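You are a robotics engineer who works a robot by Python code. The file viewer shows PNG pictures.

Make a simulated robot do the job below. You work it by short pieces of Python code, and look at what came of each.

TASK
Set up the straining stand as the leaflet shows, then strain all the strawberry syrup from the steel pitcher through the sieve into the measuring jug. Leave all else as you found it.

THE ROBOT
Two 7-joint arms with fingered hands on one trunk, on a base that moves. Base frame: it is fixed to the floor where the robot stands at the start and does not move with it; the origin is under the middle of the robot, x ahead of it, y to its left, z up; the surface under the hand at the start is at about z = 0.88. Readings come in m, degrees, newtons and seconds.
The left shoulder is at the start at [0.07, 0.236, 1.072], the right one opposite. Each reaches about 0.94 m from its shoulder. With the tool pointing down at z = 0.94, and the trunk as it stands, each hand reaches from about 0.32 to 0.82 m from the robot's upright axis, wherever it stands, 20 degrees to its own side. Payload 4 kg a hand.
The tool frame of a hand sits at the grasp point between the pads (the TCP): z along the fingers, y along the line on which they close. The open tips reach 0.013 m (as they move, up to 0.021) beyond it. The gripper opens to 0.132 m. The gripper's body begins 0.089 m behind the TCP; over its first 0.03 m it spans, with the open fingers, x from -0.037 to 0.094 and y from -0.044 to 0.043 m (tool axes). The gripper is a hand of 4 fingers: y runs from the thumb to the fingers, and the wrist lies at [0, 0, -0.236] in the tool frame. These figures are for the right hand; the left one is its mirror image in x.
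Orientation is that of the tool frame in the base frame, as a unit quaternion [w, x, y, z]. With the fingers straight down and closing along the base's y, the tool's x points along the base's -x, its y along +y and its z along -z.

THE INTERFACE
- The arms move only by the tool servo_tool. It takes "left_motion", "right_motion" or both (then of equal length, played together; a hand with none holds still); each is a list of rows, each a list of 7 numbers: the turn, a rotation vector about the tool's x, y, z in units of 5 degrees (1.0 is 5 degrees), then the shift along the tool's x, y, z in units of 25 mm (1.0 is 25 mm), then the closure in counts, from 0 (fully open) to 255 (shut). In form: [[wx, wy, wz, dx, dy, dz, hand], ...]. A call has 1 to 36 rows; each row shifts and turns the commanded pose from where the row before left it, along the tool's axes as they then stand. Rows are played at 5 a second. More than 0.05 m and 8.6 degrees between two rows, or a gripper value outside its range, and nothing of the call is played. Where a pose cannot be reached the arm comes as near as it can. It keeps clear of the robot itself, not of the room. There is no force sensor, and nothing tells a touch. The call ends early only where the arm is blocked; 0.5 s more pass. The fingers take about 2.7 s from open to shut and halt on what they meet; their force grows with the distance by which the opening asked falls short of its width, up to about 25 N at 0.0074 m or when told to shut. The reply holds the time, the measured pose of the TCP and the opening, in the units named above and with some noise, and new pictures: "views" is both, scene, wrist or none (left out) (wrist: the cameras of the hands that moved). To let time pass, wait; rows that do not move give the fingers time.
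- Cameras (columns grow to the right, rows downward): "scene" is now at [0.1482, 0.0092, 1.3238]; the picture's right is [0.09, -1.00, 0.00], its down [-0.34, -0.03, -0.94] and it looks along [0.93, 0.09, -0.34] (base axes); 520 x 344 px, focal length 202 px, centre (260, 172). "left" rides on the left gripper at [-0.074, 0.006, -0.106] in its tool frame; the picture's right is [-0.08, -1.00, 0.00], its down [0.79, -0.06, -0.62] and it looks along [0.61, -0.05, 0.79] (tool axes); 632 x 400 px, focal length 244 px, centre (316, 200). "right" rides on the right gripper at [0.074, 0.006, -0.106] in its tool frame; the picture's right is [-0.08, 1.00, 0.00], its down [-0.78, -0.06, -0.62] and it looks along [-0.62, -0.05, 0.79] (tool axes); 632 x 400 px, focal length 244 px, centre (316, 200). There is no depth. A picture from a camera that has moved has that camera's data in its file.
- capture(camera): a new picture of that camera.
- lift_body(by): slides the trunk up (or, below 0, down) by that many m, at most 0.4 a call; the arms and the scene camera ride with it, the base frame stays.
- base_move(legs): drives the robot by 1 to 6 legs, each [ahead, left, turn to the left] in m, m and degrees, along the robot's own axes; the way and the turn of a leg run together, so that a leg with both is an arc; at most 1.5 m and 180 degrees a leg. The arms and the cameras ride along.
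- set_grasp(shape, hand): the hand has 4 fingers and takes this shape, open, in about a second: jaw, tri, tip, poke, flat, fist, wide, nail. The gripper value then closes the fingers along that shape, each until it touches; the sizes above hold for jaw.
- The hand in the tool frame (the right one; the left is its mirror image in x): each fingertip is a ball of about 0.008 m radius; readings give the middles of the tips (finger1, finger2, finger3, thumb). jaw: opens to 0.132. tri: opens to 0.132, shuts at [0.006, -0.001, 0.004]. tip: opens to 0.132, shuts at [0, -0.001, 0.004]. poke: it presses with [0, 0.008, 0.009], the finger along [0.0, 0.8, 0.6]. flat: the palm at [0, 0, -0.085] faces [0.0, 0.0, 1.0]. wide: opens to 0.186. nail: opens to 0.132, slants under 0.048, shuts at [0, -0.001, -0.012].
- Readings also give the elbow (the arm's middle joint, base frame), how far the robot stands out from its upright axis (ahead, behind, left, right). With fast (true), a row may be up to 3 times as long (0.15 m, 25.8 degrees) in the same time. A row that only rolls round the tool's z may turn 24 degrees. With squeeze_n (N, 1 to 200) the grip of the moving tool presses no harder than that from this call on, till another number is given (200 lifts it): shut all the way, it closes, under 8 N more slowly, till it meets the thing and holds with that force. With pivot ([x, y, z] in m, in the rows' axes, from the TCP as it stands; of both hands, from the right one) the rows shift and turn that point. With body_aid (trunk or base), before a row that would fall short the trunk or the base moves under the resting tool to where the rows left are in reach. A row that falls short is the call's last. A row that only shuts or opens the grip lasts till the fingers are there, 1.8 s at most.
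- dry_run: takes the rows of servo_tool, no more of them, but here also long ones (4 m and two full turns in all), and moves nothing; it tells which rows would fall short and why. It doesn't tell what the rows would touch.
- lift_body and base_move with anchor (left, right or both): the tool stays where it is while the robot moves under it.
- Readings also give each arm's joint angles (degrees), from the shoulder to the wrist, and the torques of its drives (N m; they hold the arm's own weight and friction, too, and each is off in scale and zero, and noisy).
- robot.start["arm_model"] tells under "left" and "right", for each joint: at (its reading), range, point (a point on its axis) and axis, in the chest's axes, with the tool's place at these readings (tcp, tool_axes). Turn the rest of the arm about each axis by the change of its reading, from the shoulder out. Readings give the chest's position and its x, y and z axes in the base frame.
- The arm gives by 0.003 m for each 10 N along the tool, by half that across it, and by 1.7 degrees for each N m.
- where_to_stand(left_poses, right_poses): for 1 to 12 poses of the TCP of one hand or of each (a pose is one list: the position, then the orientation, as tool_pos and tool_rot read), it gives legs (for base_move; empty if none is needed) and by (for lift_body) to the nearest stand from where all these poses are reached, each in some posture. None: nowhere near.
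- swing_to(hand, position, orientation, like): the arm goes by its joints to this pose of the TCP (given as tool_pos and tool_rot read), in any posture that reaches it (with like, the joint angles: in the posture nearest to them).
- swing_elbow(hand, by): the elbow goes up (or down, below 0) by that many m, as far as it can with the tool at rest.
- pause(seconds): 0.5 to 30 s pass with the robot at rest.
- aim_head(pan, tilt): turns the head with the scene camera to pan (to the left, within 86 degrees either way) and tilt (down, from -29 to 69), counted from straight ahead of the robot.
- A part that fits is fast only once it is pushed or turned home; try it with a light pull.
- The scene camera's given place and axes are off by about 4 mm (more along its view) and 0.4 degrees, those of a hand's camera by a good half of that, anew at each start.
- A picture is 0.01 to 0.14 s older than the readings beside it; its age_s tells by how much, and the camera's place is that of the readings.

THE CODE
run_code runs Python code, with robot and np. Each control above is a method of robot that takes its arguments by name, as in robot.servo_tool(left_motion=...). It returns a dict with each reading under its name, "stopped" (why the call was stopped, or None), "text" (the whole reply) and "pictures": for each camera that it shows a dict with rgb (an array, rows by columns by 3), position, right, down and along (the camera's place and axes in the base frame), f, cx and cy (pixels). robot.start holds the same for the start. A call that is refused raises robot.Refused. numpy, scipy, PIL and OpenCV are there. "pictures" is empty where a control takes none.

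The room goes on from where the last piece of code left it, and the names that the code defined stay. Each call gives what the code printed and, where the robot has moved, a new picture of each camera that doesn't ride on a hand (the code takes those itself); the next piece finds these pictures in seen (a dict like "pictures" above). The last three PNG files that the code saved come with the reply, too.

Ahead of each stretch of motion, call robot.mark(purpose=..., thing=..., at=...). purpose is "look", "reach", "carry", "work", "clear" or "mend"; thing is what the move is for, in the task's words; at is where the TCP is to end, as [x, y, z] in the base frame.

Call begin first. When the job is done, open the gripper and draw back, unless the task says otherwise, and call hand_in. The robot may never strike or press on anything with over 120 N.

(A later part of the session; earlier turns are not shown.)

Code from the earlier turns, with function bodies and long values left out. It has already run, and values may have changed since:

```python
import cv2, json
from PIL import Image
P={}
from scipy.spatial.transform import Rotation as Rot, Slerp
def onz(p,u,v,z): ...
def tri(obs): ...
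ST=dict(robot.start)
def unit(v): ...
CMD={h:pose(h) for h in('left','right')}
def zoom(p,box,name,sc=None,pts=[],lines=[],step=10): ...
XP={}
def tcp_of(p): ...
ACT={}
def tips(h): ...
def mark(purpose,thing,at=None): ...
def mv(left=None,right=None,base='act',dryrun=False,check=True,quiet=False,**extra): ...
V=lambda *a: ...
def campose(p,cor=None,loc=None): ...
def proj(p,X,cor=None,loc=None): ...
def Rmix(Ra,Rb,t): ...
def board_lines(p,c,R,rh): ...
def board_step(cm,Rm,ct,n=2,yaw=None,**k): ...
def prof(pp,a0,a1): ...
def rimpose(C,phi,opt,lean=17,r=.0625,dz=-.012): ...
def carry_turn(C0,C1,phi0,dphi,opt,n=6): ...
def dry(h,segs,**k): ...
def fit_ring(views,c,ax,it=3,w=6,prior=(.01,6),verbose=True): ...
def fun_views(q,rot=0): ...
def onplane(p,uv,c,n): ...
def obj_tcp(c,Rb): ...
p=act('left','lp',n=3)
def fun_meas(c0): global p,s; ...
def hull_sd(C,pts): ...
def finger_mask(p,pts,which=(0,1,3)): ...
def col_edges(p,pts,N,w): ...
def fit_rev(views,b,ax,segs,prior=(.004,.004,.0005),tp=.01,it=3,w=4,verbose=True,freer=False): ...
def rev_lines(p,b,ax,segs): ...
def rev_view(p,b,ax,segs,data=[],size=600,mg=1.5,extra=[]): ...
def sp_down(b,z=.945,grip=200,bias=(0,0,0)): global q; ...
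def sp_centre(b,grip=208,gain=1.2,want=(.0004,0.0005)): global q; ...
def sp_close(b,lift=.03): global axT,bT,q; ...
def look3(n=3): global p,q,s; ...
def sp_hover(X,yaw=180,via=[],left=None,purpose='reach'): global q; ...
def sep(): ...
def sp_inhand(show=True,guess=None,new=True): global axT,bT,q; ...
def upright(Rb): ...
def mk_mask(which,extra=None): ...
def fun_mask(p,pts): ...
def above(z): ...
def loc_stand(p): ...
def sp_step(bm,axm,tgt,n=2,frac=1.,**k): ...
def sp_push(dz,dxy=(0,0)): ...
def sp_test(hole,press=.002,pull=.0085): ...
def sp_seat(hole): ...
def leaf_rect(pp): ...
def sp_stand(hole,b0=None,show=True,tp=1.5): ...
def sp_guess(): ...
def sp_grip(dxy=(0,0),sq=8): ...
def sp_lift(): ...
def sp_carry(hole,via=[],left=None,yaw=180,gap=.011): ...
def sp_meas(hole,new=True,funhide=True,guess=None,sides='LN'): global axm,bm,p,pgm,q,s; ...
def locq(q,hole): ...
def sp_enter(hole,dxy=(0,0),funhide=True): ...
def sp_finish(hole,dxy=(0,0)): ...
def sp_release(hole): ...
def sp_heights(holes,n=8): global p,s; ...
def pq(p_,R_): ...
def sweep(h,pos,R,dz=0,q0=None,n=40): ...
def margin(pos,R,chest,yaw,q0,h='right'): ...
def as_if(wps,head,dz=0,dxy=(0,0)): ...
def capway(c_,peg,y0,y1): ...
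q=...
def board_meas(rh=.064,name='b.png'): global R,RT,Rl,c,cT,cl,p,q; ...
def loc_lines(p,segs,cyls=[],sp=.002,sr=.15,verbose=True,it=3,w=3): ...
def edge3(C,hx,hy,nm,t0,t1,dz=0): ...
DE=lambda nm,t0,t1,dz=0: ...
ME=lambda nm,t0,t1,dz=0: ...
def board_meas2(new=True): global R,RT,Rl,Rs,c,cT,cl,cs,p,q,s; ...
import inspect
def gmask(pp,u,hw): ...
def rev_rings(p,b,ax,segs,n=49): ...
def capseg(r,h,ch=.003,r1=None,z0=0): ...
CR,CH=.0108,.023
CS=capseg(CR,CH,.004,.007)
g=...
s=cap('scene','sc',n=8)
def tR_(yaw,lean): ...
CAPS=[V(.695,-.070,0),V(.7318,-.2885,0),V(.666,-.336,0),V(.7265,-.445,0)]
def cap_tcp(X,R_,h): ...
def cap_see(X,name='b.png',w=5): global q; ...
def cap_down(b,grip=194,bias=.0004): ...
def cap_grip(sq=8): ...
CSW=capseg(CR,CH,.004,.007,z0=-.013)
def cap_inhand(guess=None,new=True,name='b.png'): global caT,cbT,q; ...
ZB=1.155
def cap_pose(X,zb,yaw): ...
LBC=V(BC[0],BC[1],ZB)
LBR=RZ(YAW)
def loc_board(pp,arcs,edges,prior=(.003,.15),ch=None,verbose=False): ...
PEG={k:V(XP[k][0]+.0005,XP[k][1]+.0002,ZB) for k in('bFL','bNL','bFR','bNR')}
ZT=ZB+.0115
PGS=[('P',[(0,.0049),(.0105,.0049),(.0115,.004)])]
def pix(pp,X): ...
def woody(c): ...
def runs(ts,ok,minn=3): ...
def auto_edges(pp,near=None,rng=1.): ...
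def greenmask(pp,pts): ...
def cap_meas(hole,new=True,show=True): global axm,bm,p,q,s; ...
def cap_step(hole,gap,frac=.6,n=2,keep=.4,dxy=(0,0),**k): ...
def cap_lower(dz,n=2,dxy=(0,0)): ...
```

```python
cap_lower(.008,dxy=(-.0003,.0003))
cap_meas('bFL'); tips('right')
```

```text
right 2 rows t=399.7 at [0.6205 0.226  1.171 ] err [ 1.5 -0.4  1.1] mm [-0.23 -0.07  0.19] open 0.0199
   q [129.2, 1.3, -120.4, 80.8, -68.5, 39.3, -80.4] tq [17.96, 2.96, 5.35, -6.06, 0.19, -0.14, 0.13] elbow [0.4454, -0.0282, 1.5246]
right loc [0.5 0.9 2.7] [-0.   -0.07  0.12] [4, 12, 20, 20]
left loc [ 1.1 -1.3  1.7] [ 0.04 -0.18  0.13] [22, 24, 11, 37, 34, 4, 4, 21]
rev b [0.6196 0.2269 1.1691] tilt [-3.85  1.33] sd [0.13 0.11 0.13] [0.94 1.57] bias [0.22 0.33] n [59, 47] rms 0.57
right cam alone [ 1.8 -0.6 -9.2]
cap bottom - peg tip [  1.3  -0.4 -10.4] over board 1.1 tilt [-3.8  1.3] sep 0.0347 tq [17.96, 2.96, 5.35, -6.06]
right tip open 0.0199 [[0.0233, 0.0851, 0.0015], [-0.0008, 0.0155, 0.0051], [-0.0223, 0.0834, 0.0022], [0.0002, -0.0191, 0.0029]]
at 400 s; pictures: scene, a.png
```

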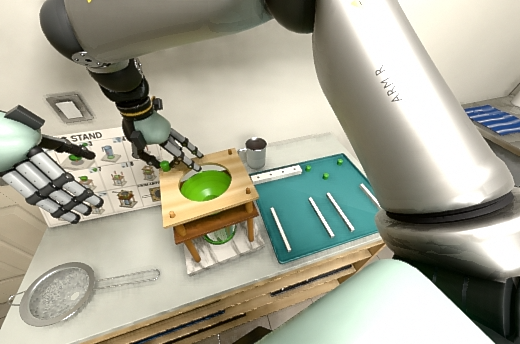

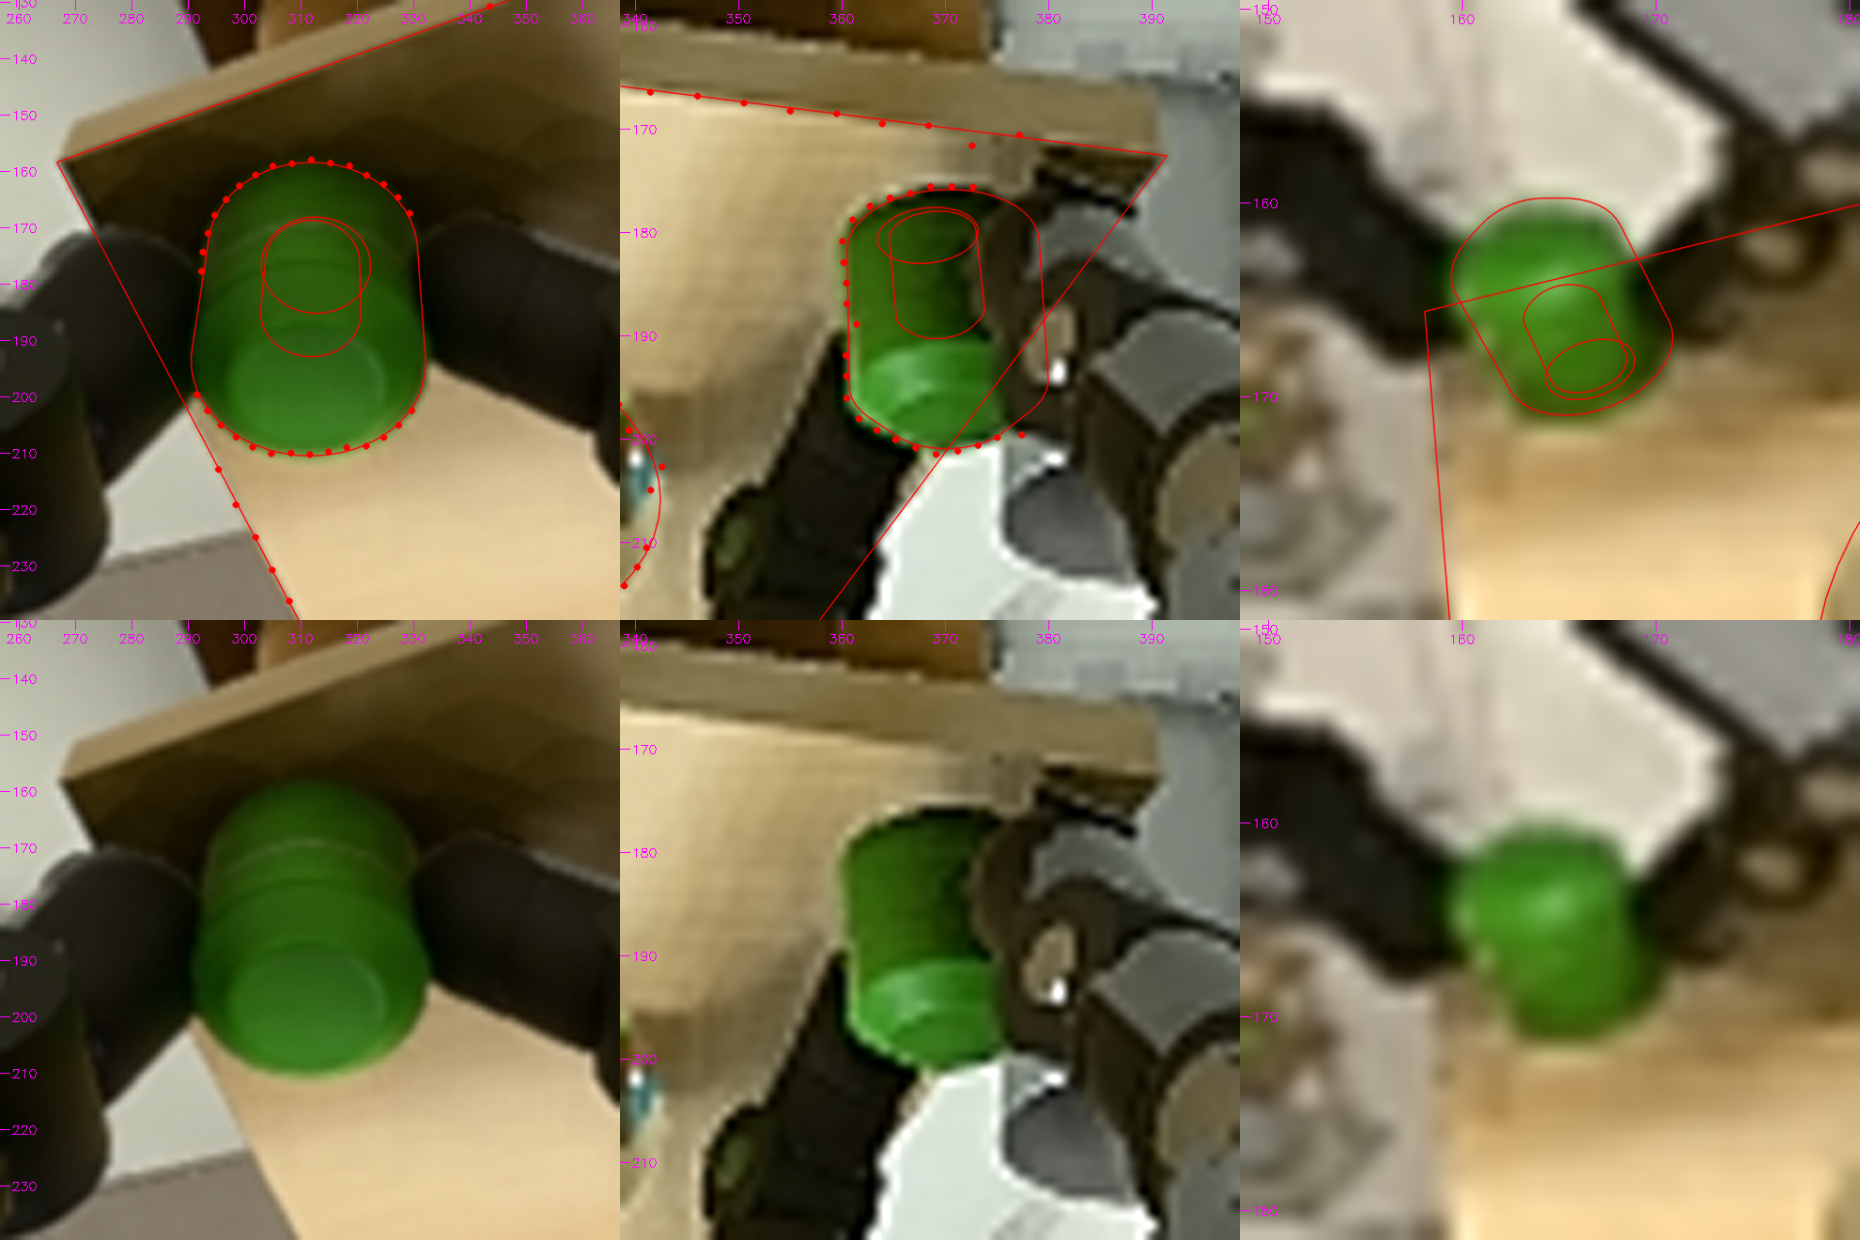

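```python
pA=p; qA=q
cap_lower(.003,n=1)
cap_meas('bFL',show=False); tips('right')
def cmp(ps,X,hw=22,name='b.png',sc=14):
    u=proj(ps[0],X); box=(u[0]-hw,u[1]-hw,u[0]+hw,u[1]+hw)
    Image.fromarray(np.hstack([zoom(x,box,None,sc,step=5) for x in ps])).save(name)
cmp([pA,p],PEG['bFL']+[0,0,.01]); cmp([qA,q],PEG['bFL']+[0,0,.01],45,'a.png',9)
```

```text
right 1 rows t=400.3 at [0.6202 0.2262 1.1694] err [ 1.2 -0.3  2.6] mm [-0.1  -0.24  0.22] open 0.0202
   q [129.4, 1.3, -121.1, 81.4, -67.1, 39.3, -79.6] tq [16.44, 1.79, 4.56, -5.11, 0.15, 0.09, 0.1] elbow [0.4422, -0.0249, 1.5244]
right loc [1.  0.8 3.5] [-0.01 -0.03  0.15] [1, 4, 12, 19, 20]
left loc [ 1.3 -1.2  1.6] [ 0.02 -0.16  0.15] [22, 38, 36, 33, 4, 23]
rev b [0.6193 0.2269 1.169 ] tilt [-2.39  0.96] sd [0.13 0.1  0.13] [0.91 1.52] bias [0.46 0.28] n [57, 46] rms 0.57
right cam alone [ 1.3 -0.6 -9.7]
cap bottom - peg tip [  0.7  -0.4 -10.5] over board 1.0 tilt [-2.4  1. ] sep 0.0339 tq [16.44, 1.79, 4.56, -5.11]
right tip open 0.0202 [[0.0233, 0.0851, 0.0015], [-0.0008, 0.0155, 0.0051], [-0.0223, 0.0834, 0.0022], [0.0, -0.0183, 0.0021]]
at 400 s; pictures: scene, b.png, a.png
```

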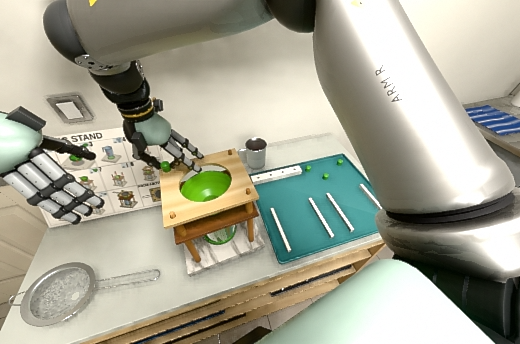

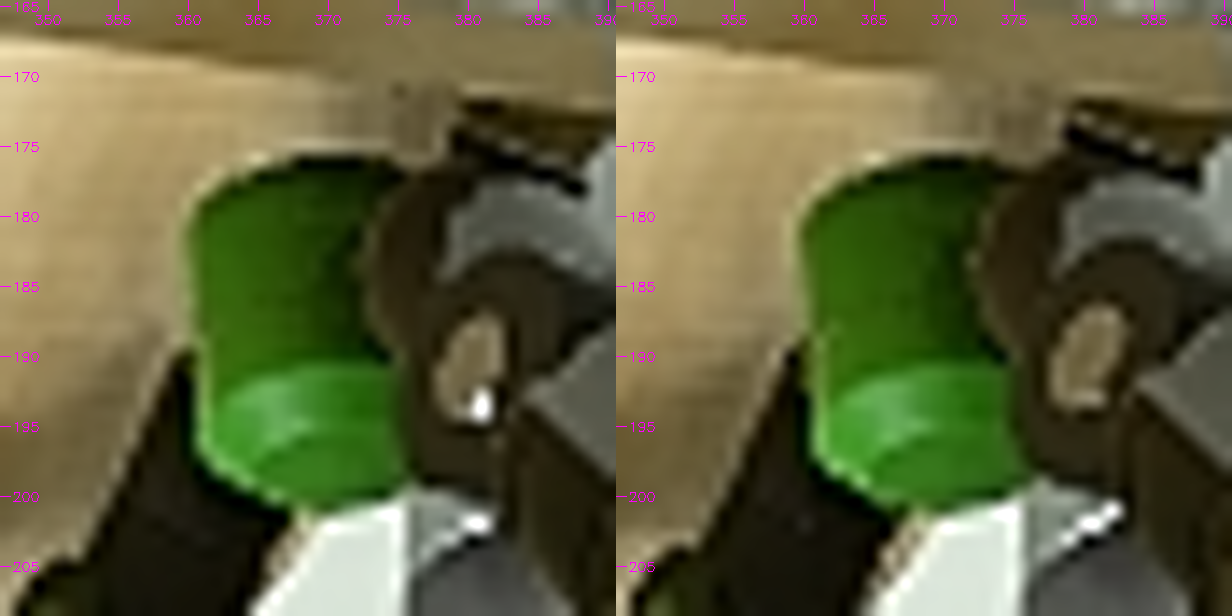

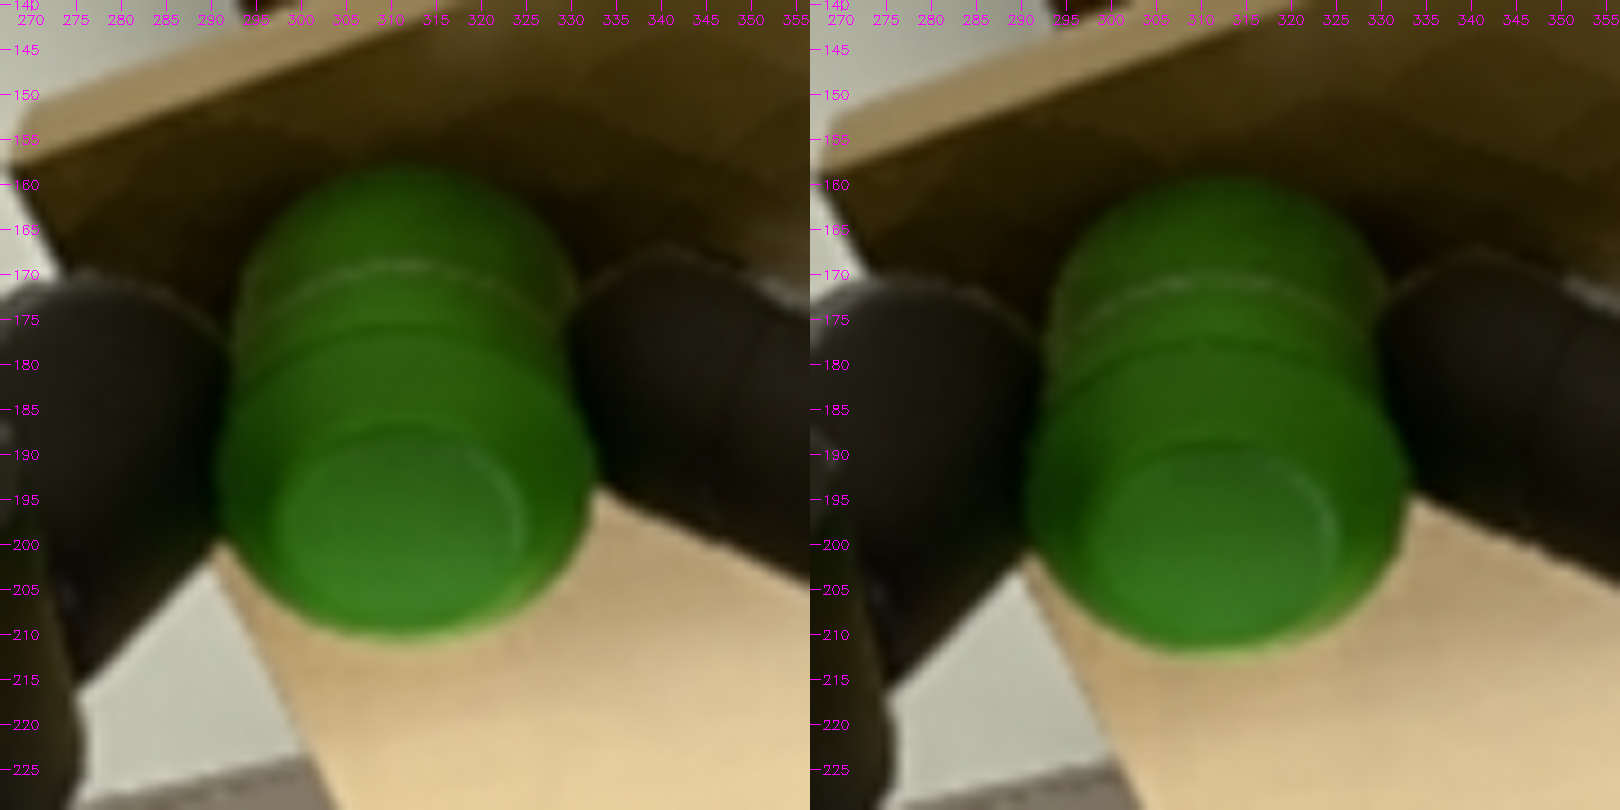

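```python
def cap_release(hole,z=1.212):
    G=PEG[hole]; p0=CMD['right'][0]; e=max(0,ACT['right'][0][2]-p0[2]); mark('clear','green cap',[G[0],G[1],z])
    mv(right=[([(p0+[0,0,e],)],dict(n=1)),196,([(V(p0[0],p0[1],z),None,178)],dict(n=3,ease=False))],base='cmd',squeeze_n=200); tips('right')
def cap_check(hole,new=True,cams='qps'):
    global q,p,s
    if new: look3()
    G=PEG[hole]
    q['loc'][:3]=[.001,.001,.002]; dq=loc_board(q,*auto_edges(q,G,.16),prior=(.002,.1))
    p['loc']=P['pegp']['loc'].copy(); dp=loc_board(p,*auto_edges(p),prior=(.003,.15))
    s['loc']=np.zeros(6); ds=loc_board(s,*auto_edges(s),prior=(.003,.15))
    b,ax,data=fit_rev([(q,mk_mask((1,3))),(p,greenmask),(s,greenmask)],G,V(0,0,1),CS,w=3,it=4,tp=1.5,prior=(.0015,.0015,.002))
    print(hole,'cap bottom - seat',((b-G)*1000).round(1))
    ims=[];im2=[]
    for pp,hw in((q,35),(p,22 if 'L' in hole else 15),(s,12)):
        u=proj(pp,G+[0,0,.01]); box=(u[0]-hw,u[1]-hw,u[0]+hw,u[1]+hw)
        ims.append(cv2.resize(zoom(pp,box,None,int(620/2/hw)+1,lines=rev_lines(pp,V(b[0],b[1],ZB),V(0,0,1),CS)+board_lines(pp,LBC,LBR,.064)),(620,620)))
        im2.append(cv2.resize(zoom(pp,box,None,int(620/2/hw)+1),(620,620)))
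    Image.fromarray(np.vstack([np.hstack(ims),np.hstack(im2)])).save('a.png')
cap_release('bFL'); cap_check('bFL')
```

```text
right 5 rows t=402.5 at [0.6194 0.2255 1.2118] err [ 0.4 -1.  -0.2] mm [-0.28 -0.03  0.16] open 0.039
   q [133.5, 0.2, -121.3, 78.4, -70.0, 44.7, -83.0] tq [20.9, 2.95, 5.28, -8.5, 0.0, 0.01, 0.01] elbow [0.4269, -0.0232, 1.5433]
right tip open 0.039 [[0.0237, 0.0997, -0.011], [-0.0002, 0.0275, 0.0054], [-0.0232, 0.1014, -0.012], [-0.0006, -0.0288, 0.004]]
right loc [ 0.3 -1.4  1.8] [0.72 0.01 0.06] [19, 16, 30, 4, 28, 4]
left loc [ 0.5 -0.2  2.5] [ 0.1  -0.09  0.04] [67, 24, 3, 36, 36, 4, 26, 4]
scene loc [1.3 0.1 0.3] [ 0.    0.02 -0.02] [41, 5, 4, 34, 30, 5, 26, 36]
rev b [0.6194 0.2267 1.1558] tilt [-0.42 -0.28] sd [0.18 0.12 0.14] [0.58 0.91] bias [0.2  0.01 0.  ] n [82, 74, 34] rms 0.47
bFL cap bottom - seat [ 0.2 -0.4  0.8]
at 402 s; pictures: scene, a.png
```

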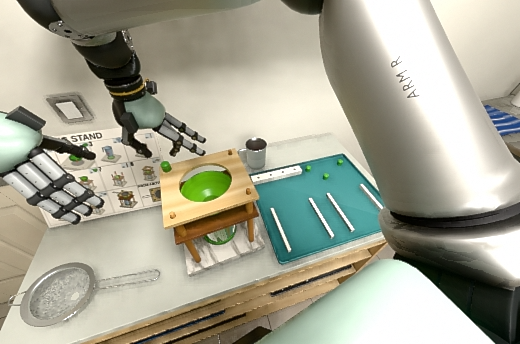

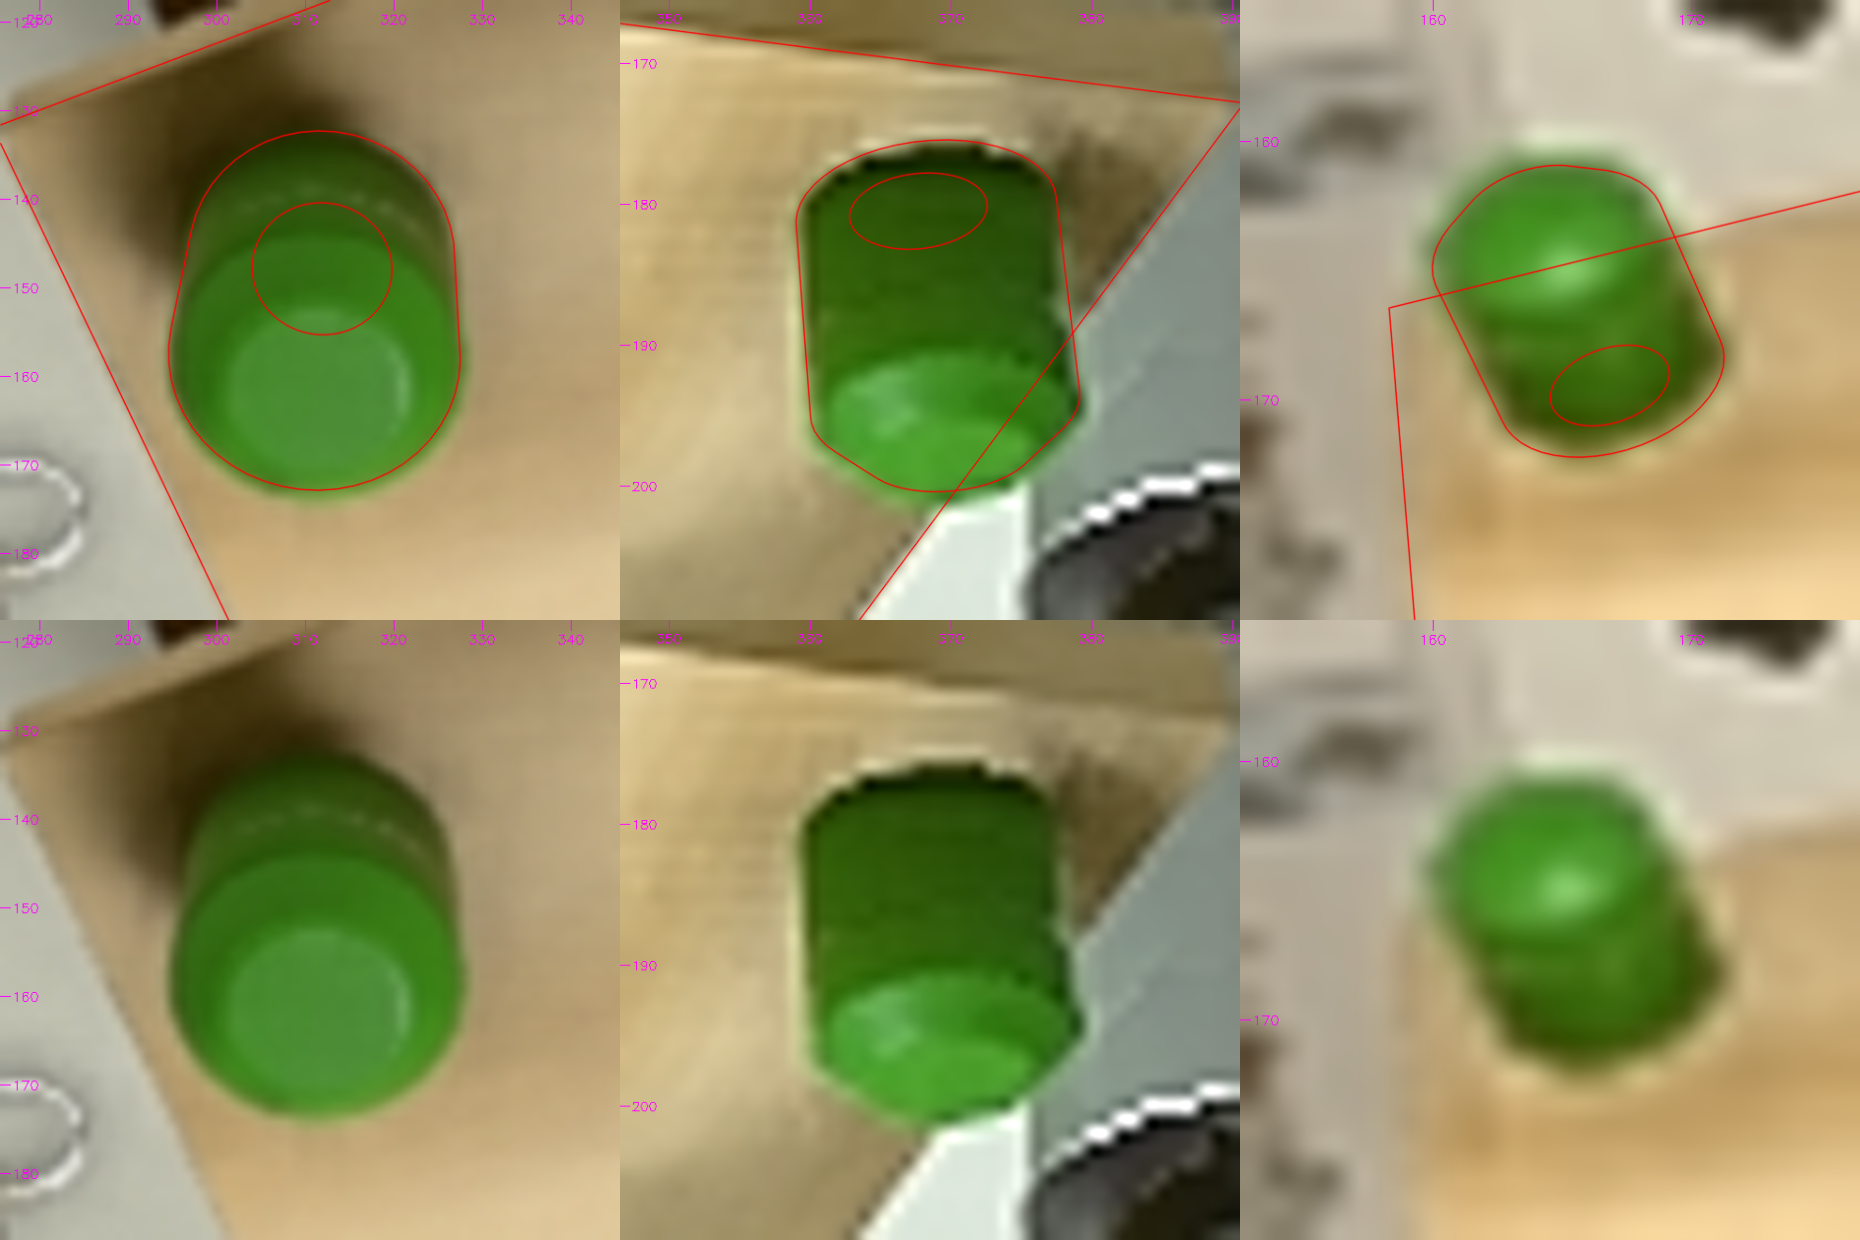

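```python
CH=.0236; CS=capseg(CR,CH,.004,.007); CSW=capseg(CR,CH,.004,.007,z0=-.013)
def go_segs(X,yaw,lean=7):
    Rc=tR_(yaw,lean); hov=cap_tcp(X,Rc,.935); p0=CMD['right'][0]
    return [([(V(max(p0[0],.60)+.01,-.04,1.215),tR_(155,7)),(V((X[0]+.66)/2,(X[1]-.1)/2-.02,1.07),tR_((yaw+155)/2,7)),(hov+[0,0.005,.035],Rc),(hov,Rc,178)],dict(v=.045,rad=.06))],hov,Rc
def back_segs(X,hole,yaw=168,R0=None):
    t1,R1=cap_pose(PEG[hole],ZT+.014,yaw); R0=CMD['right'][1] if R0 is None else R0
    Rm=Rmix(R0,R1,.5) if False else Slerp([0,1],Rot.from_matrix([R0,R1]))([.4,.8]).as_matrix()
    return [([(V((X[0]+.66)/2,(X[1]-.1)/2-.02,1.07),Rm[0]),(V(.62 if 'F' in hole else .585,-.045,1.218),Rm[1]),(V(t1[0]+.003,t1[1]-.025,1.218),R1),(t1,R1)],dict(v=.045,rad=.06))],t1
for yaw in (135,):
    sg,hov,Rc=go_segs(CAPS[2],yaw)
    print(yaw,dry('right',sg+[[(cap_tcp(CAPS[2],Rc,.9),)]]))
    sb,t1=back_segs(CAPS[2],'bNL',R0=Rc)
    print(dry('right',[(sg[0][0],dict(v=.1,w=20)),[(cap_tcp(CAPS[2],Rc,.9),)],(sb[0][0],dict(v=.1,w=20)),[(t1-[0,0,.03],)]]))
```

```text
135 (19, 'every row is in reach')
(21, 'every row is in reach')
at 402 s; pictures: scene
```

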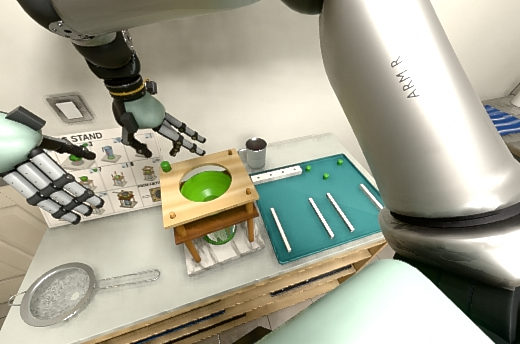

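```python
mark('reach','green cap',hov)
mv(right=sg,base='cmd',squeeze_n=200); tips('right')
b,e=cap_see(CAPS[2])
```

```text
right 17 rows t=407.0 at [ 0.6652 -0.3363  0.9398] err [0.3 0.  0.3] mm [ 0.26 -0.01  0.24] open 0.0391
   q [108.4, 69.0, -128.0, 84.7, -67.2, 1.9, -109.3] tq [16.21, -3.99, 9.03, -2.12, 0.1, -0.18, 0.11] elbow [0.3741, -0.3809, 1.3435]
right tip open 0.0391 [[0.0242, 0.101, -0.0105], [-0.0002, 0.0275, 0.0054], [-0.0232, 0.1014, -0.012], [-0.0006, -0.0288, 0.004]]
rev b [ 0.6676 -0.3393  0.8869] tilt [-0. -0.] sd [0.14 0.17 0.5 ] [0.01 0.01] bias [-0.12] n [88] rms 0.4
cap waist in tool [-0.9  0.6 40. ]
at 407 s; pictures: scene, b.png
```

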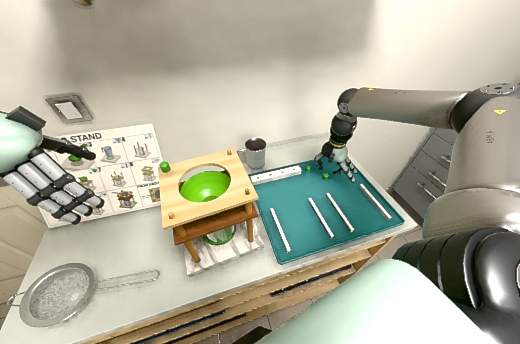

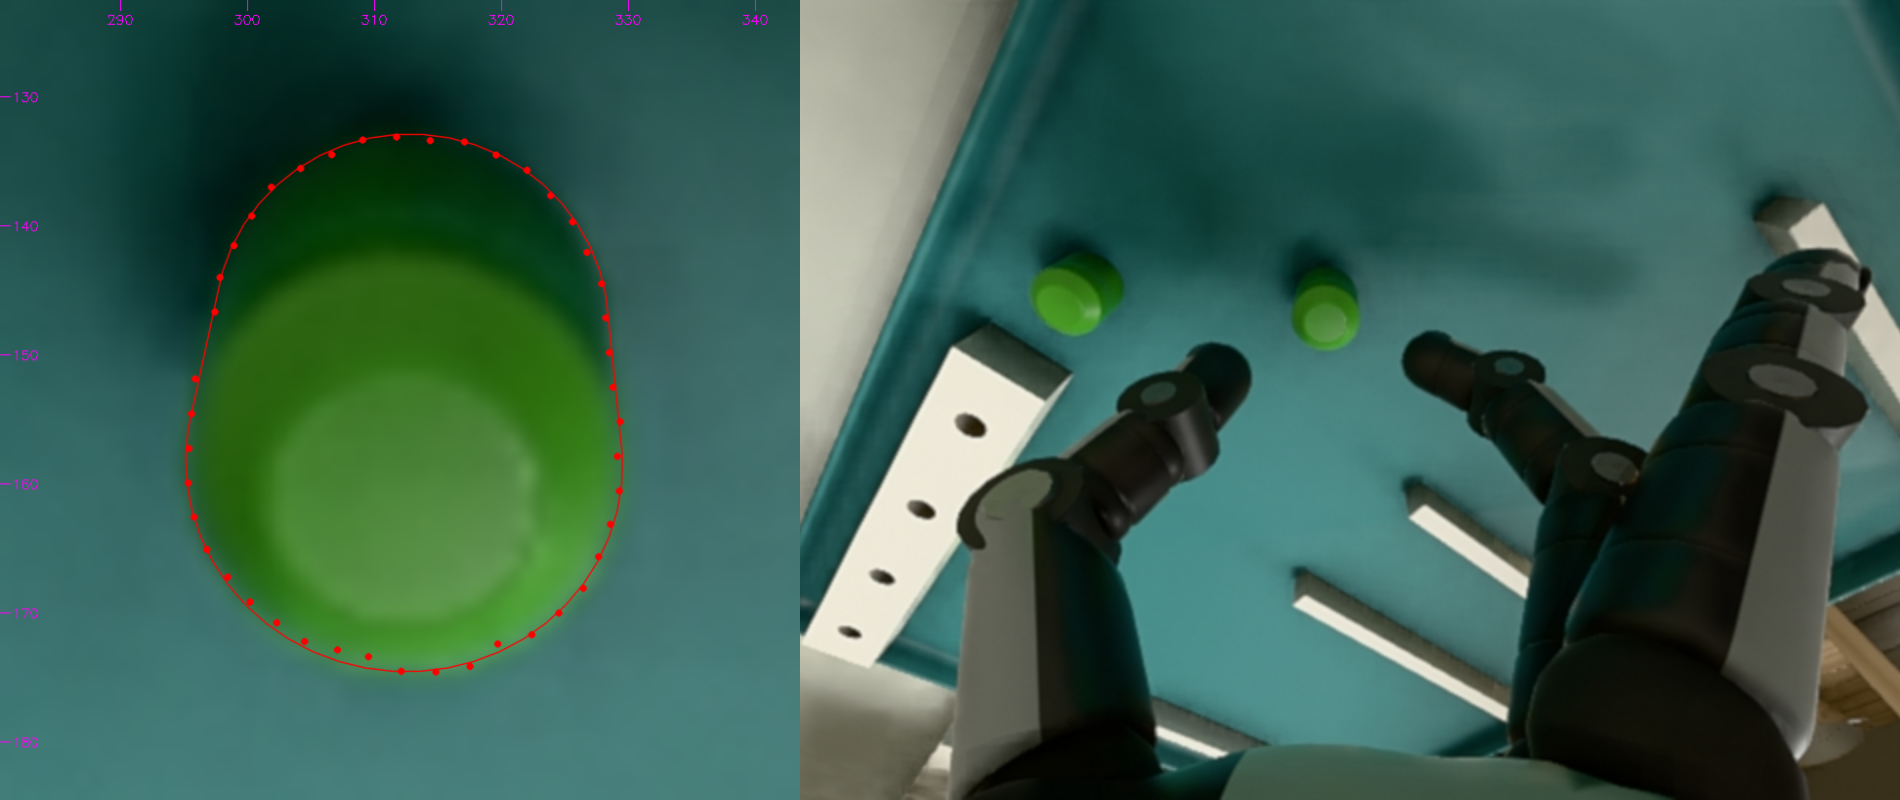

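```python
print([onz(q,((x-800+100)/2,y/2),.899).round(3) for x,y in((1822,205),(1790,230),(1420,505),(1305,597))])
b1,_,_=fit_rev([(q,None)],CAPS[1]+[0,0,.887],V(0,0,1),CS,w=5,it=4)
PIN=V(0,0,.0042)
Rc=CMD['right'][1]; g=cap_tcp(b,Rc,.9)
for t in ([.023,.1,-.01],[.023,.085,.002],[-.023,.085,.002]): print(g+Rc@V(*t))
```

```text
Traceback (most recent call last):
  File "code222", line 1, in <module>
    print([onz(q,((x-800+100)/2,y/2),.899).round(3) for x,y in((1822,205),(1790,230),(1420,505),(1305,597))])
           ~~~^^^^^^^^^^^^^^^^^^^^^^^^^^^^
TypeError: onz() missing 1 required positional argument: 'z'
at 407 s; pictures: none, as the robot has not moved
```

```python
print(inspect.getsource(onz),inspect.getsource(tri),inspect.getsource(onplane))
print([onz(q,(x-800+100)/2,y/2,.899).round(3) for x,y in((1822,205),(1790,230),(1420,505),(1305,597))])
b1,_,_=fit_rev([(q,None)],CAPS[1]+[0,0,.887],V(0,0,1),CS,w=5,it=4)
PIN=V(0,0,.0042)
Rc=CMD['right'][1]; g=cap_tcp(b,Rc,.9)
for t in ([.023,.1,-.01],[.023,.085,.002],[-.023,.085,.002]): print(g+Rc@V(*t))
```

```text
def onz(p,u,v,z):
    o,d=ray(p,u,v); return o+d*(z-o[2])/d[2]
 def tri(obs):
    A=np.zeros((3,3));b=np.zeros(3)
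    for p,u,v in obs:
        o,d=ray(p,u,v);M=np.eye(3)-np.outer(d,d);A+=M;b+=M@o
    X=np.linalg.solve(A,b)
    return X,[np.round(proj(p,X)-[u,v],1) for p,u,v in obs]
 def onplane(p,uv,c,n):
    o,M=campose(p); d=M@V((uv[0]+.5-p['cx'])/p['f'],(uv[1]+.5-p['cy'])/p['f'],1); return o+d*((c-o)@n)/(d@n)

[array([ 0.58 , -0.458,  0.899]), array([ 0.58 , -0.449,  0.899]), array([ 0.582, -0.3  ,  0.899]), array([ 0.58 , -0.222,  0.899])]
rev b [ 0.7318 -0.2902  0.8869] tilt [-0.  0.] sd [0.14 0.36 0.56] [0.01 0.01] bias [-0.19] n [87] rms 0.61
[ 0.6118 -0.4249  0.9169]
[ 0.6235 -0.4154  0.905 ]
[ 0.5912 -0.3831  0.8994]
at 407 s; pictures: none, as the robot has not moved
```

```python
CAPS[1]=V(b1[0],b1[1],0)
def cap_take(b):
    global e
    b,e=cap_down(b,bias=.0005)
    if abs(e[0]-.0004)>.0011 or abs(e[1])>.003: print('off centre'); return False
    if not cap_grip(): print('no grip'); return False
    p0=CMD['right'][0]; mark('carry','green cap',p0+[0,0,.024])
    mv(right=[([(p0+[0,0,.024],)],dict(n=3,ease=False))],base='cmd'); tips('right'); cap_inhand(); return True
ok=cap_take(b)
```

```text
right 3 rows t=408.0 at [ 0.667  -0.338   0.9017] err [ 0.4  0.7 -1.6] mm [ 0.22 -0.03  0.25] open 0.0283
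   q [100.3, 67.9, -124.9, 81.5, -62.6, 1.0, -110.3] tq [15.66, -2.37, 8.66, -2.78, 0.18, -0.06, -0.02] elbow [0.3842, -0.3756, 1.3268]
right tip open 0.0283 [[0.0227, 0.0977, -0.0087], [0.0003, 0.0201, 0.0049], [-0.0233, 0.1001, -0.0103], [-0.0003, -0.0231, 0.0035]]
rev b [ 0.6686 -0.3387  0.8868] tilt [-0. -0.] sd [0.2  0.26 0.58] [0.01 0.01] bias [-0.4] n [69] rms 0.8
cap waist in tool [ 1.4 -0.6  2.1]
right 4 rows t=409.5 at [ 0.6672 -0.3378  0.9018] err [ 0.5  0.8 -1.5] mm [ 0.24 -0.06  0.26] open 0.0211
   q [100.3, 67.9, -124.9, 81.6, -62.6, 1.0, -110.2] tq [16.29, -1.94, 8.42, -2.42, 0.1, -0.12, 0.08] elbow [0.3842, -0.3756, 1.3268]
right tip open 0.0211 [[0.0232, 0.0881, -0.001], [-0.0006, 0.0149, 0.004], [-0.0225, 0.0878, -0.0003], [0.0001, -0.019, 0.003]]
sep 0.033921969282457644
right 3 rows t=410.6 at [ 0.6669 -0.3391  0.9277] err [ 0.3 -0.5  0.3] mm [0.25 0.07 0.25] open 0.021
   q [103.4, 69.3, -123.8, 83.1, -66.6, 0.7, -110.6] tq [15.58, -2.81, 9.07, -2.7, 0.14, -0.05, 0.09] elbow [0.3786, -0.3799, 1.3355]
right tip open 0.021 [[0.0229, 0.0801, 0.003], [-0.0006, 0.0149, 0.004], [-0.0222, 0.0796, 0.0043], [0.0001, -0.019, 0.003]]
rev b [ 0.6672 -0.3391  0.9237] tilt [ 1.43 -1.24] sd [0.34 0.44 0.87] [1.52 1.34] bias [0.02] n [49] rms 0.85
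waist in tool [-0.3 -0.2  4. ] axis in tool [ 8.6 -0.3] world tilt [ 1.4 -1.2] sep 0.0339
at 411 s; pictures: scene, b.png
```

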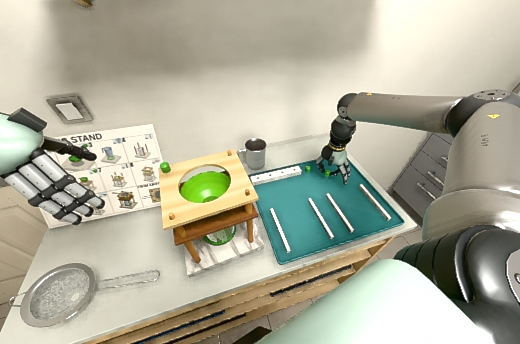

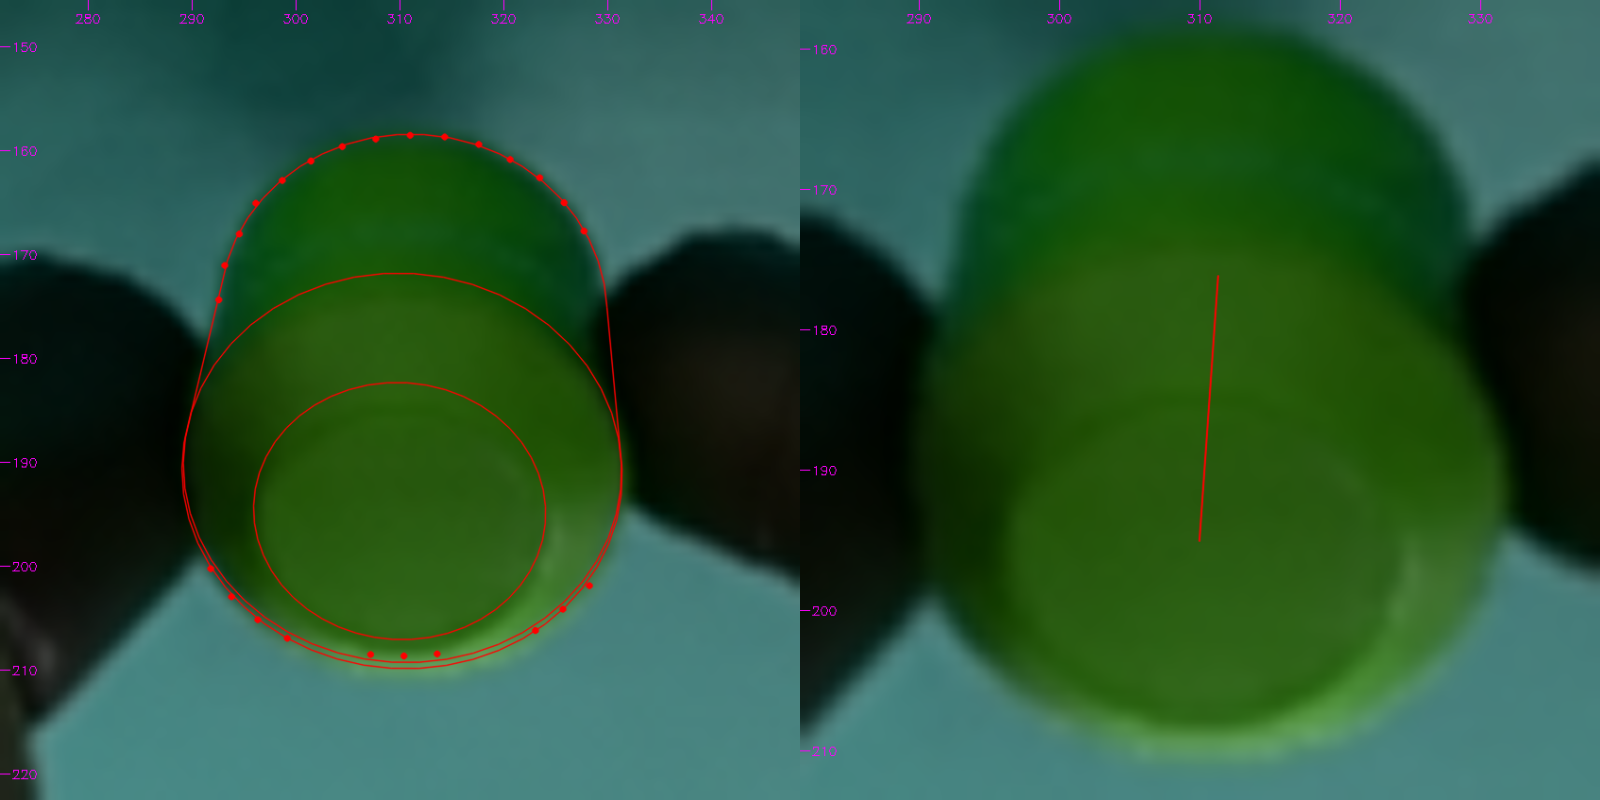

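```python
caT=unit(V(np.sin(np.radians(4.5)),0,-1)); cbT=V(-.0003,0,.004)
def cap_carry(X,hole,yaw=168):
    sb,t1=back_segs(X,hole,yaw); mark('carry','green cap',t1-[0,0,.025])
    mv(right=sb,base='cmd'); tips('right'); cap_meas(hole)
cap_carry(CAPS[2],'bNL')
```

```text
right 18 rows t=415.4 at [0.4681 0.2149 1.1975] err [-1.5 -0.3 -0. ] mm [0.   0.12 0.01] open 0.0205
   q [138.1, 8.3, -106.4, 110.5, -66.8, 37.6, -54.3] tq [16.17, 3.07, 6.74, -7.52, 0.0, -0.03, 0.16] elbow [0.4109, -0.0757, 1.5668]
right tip open 0.0205 [[0.0229, 0.0801, 0.003], [-0.0006, 0.0149, 0.004], [-0.0222, 0.0796, 0.0043], [0.0001, -0.019, 0.003]]
right loc [4.1 0.5 1.1] [-0.01  0.86  0.03] [6, 15, 4, 8, 3, 17]
left loc [ 0.5 -0.   2.7] [ 0.13 -0.11  0.  ] [70, 26, 4, 8, 36, 4, 28, 4]
rev b [0.4694 0.2161 1.1937] tilt [2.03 0.97] sd [0.21 0.11 0.38] [0.78 1.54] bias [0.34 0.14] n [56, 14] rms 0.47
right cam alone [ 0.1  0.5 15.5]
cap bottom - peg tip [-0.7  0.7 14.2] over board 25.7 tilt [2. 1.] sep 0.0339 tq [16.17, 3.07, 6.74, -7.52]
at 415 s; pictures: scene, a.png
```

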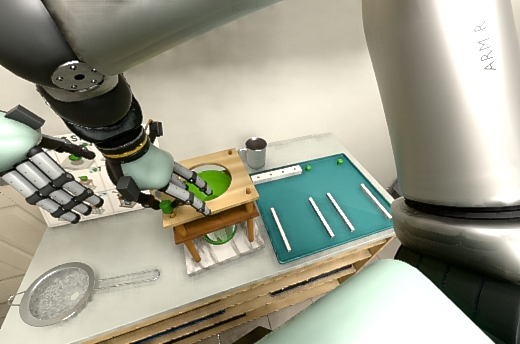

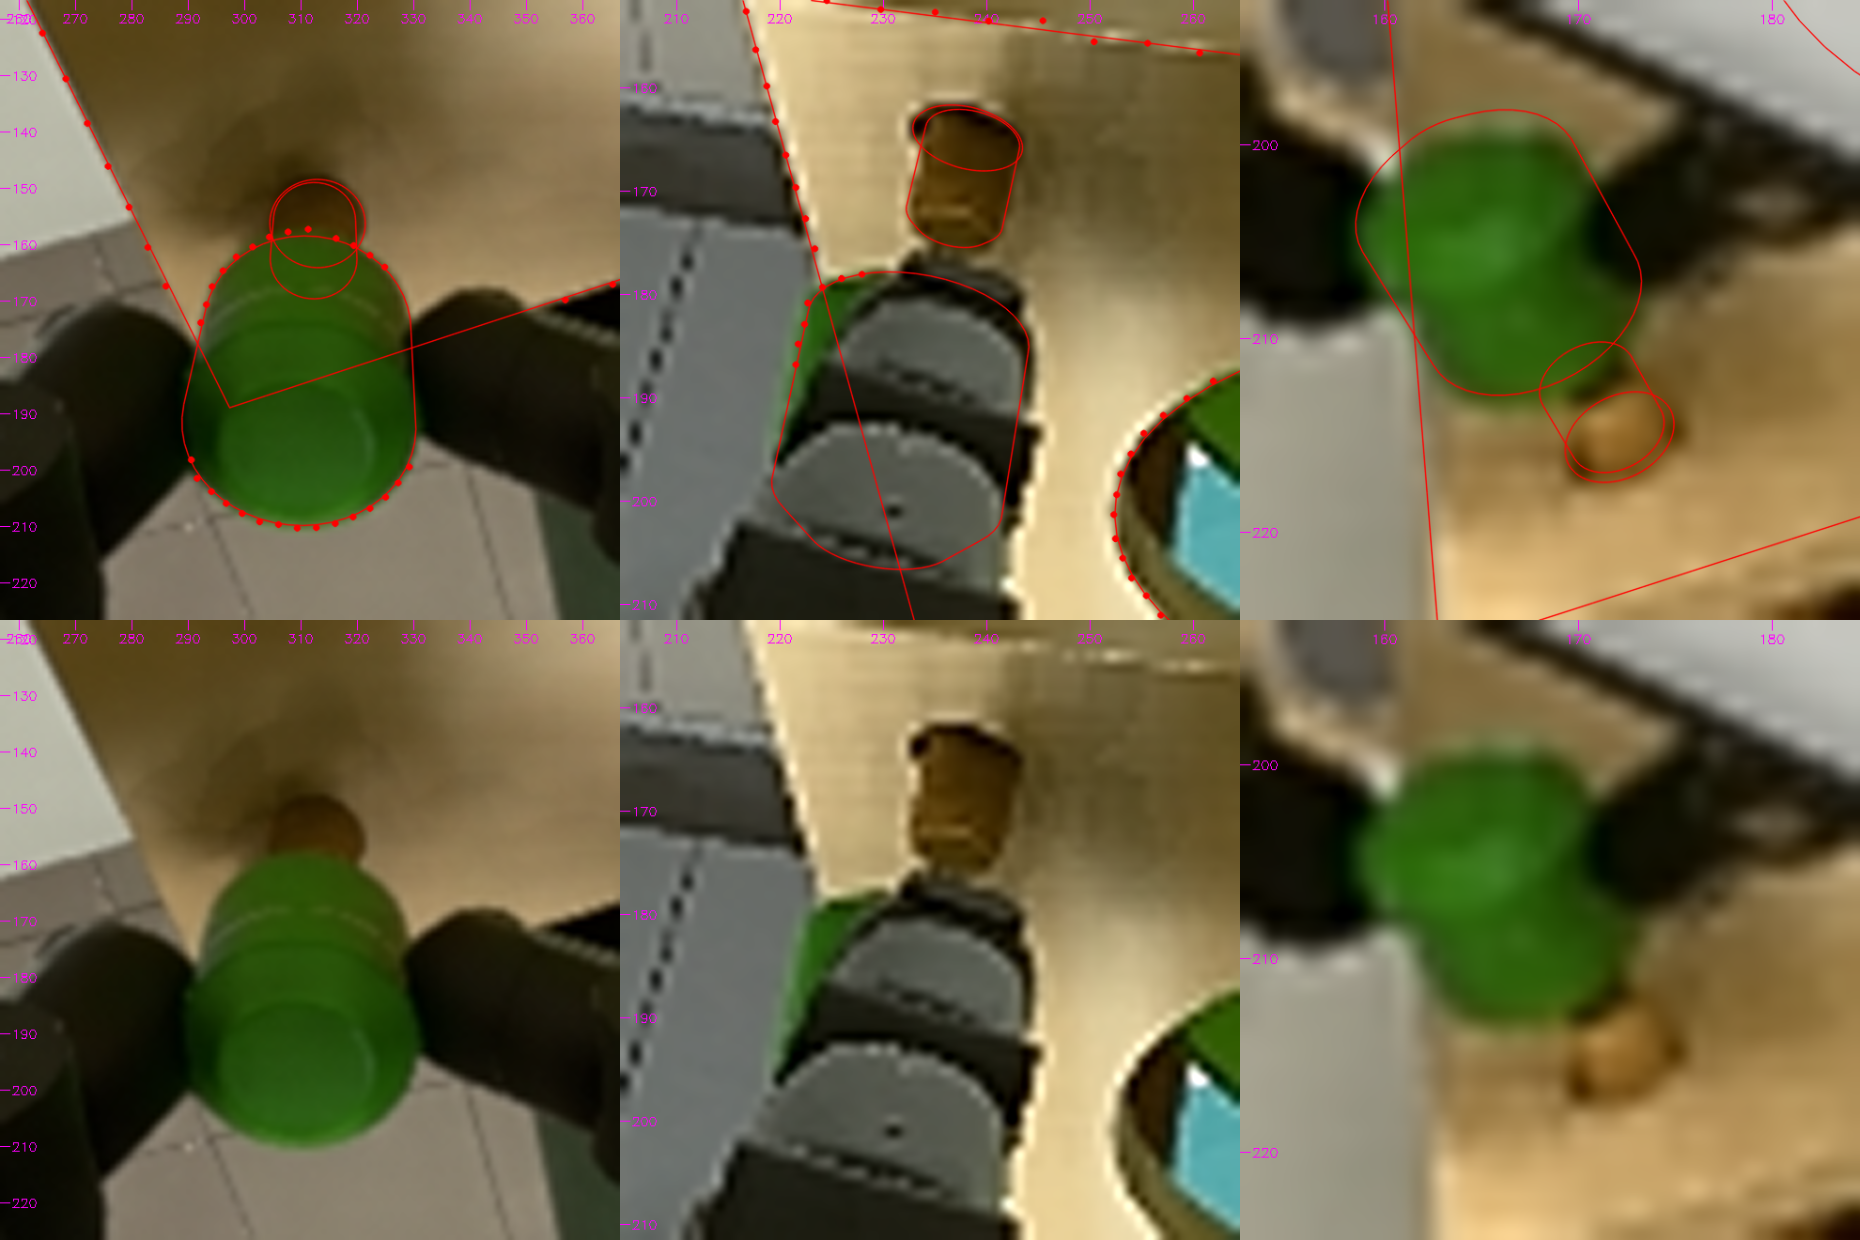

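```python
cap_step('bNL',.0025,frac=.3,keep=.5)
cap_meas('bNL')
```

```text
shift [  0.5  -0.8 -11.7]
right 2 rows t=416.0 at [0.4694 0.2134 1.1865] err [-0.  -0.8  0.7] mm [-0.06  0.12  0.08] open 0.0205
   q [137.0, 8.4, -106.6, 111.7, -66.2, 35.3, -53.2] tq [16.33, 2.88, 6.85, -7.04, 0.0, -0.13, 0.16] elbow [0.416, -0.0731, 1.5624]
right loc [4.  2.1 0.7] [-0.02  1.02  0.02] [6, 15, 4, 7, 4, 16]
left loc [ 0.4 -0.   2.6] [ 0.11 -0.1   0.02] [69, 26, 4, 6, 36, 30, 4]
rev b [0.4707 0.2161 1.1833] tilt [-0.05  1.33] sd [0.3  0.13 0.57] [0.88 1.66] bias [0.05 1.18] n [57, 8] rms 0.43
right cam alone [1.3 0.6 3.9]
cap bottom - peg tip [1.1 0.6 3.8] over board 15.3 tilt [-0.1  1.3] sep 0.0339 tq [16.33, 2.88, 6.85, -7.04]
at 416 s; pictures: scene, a.png
```

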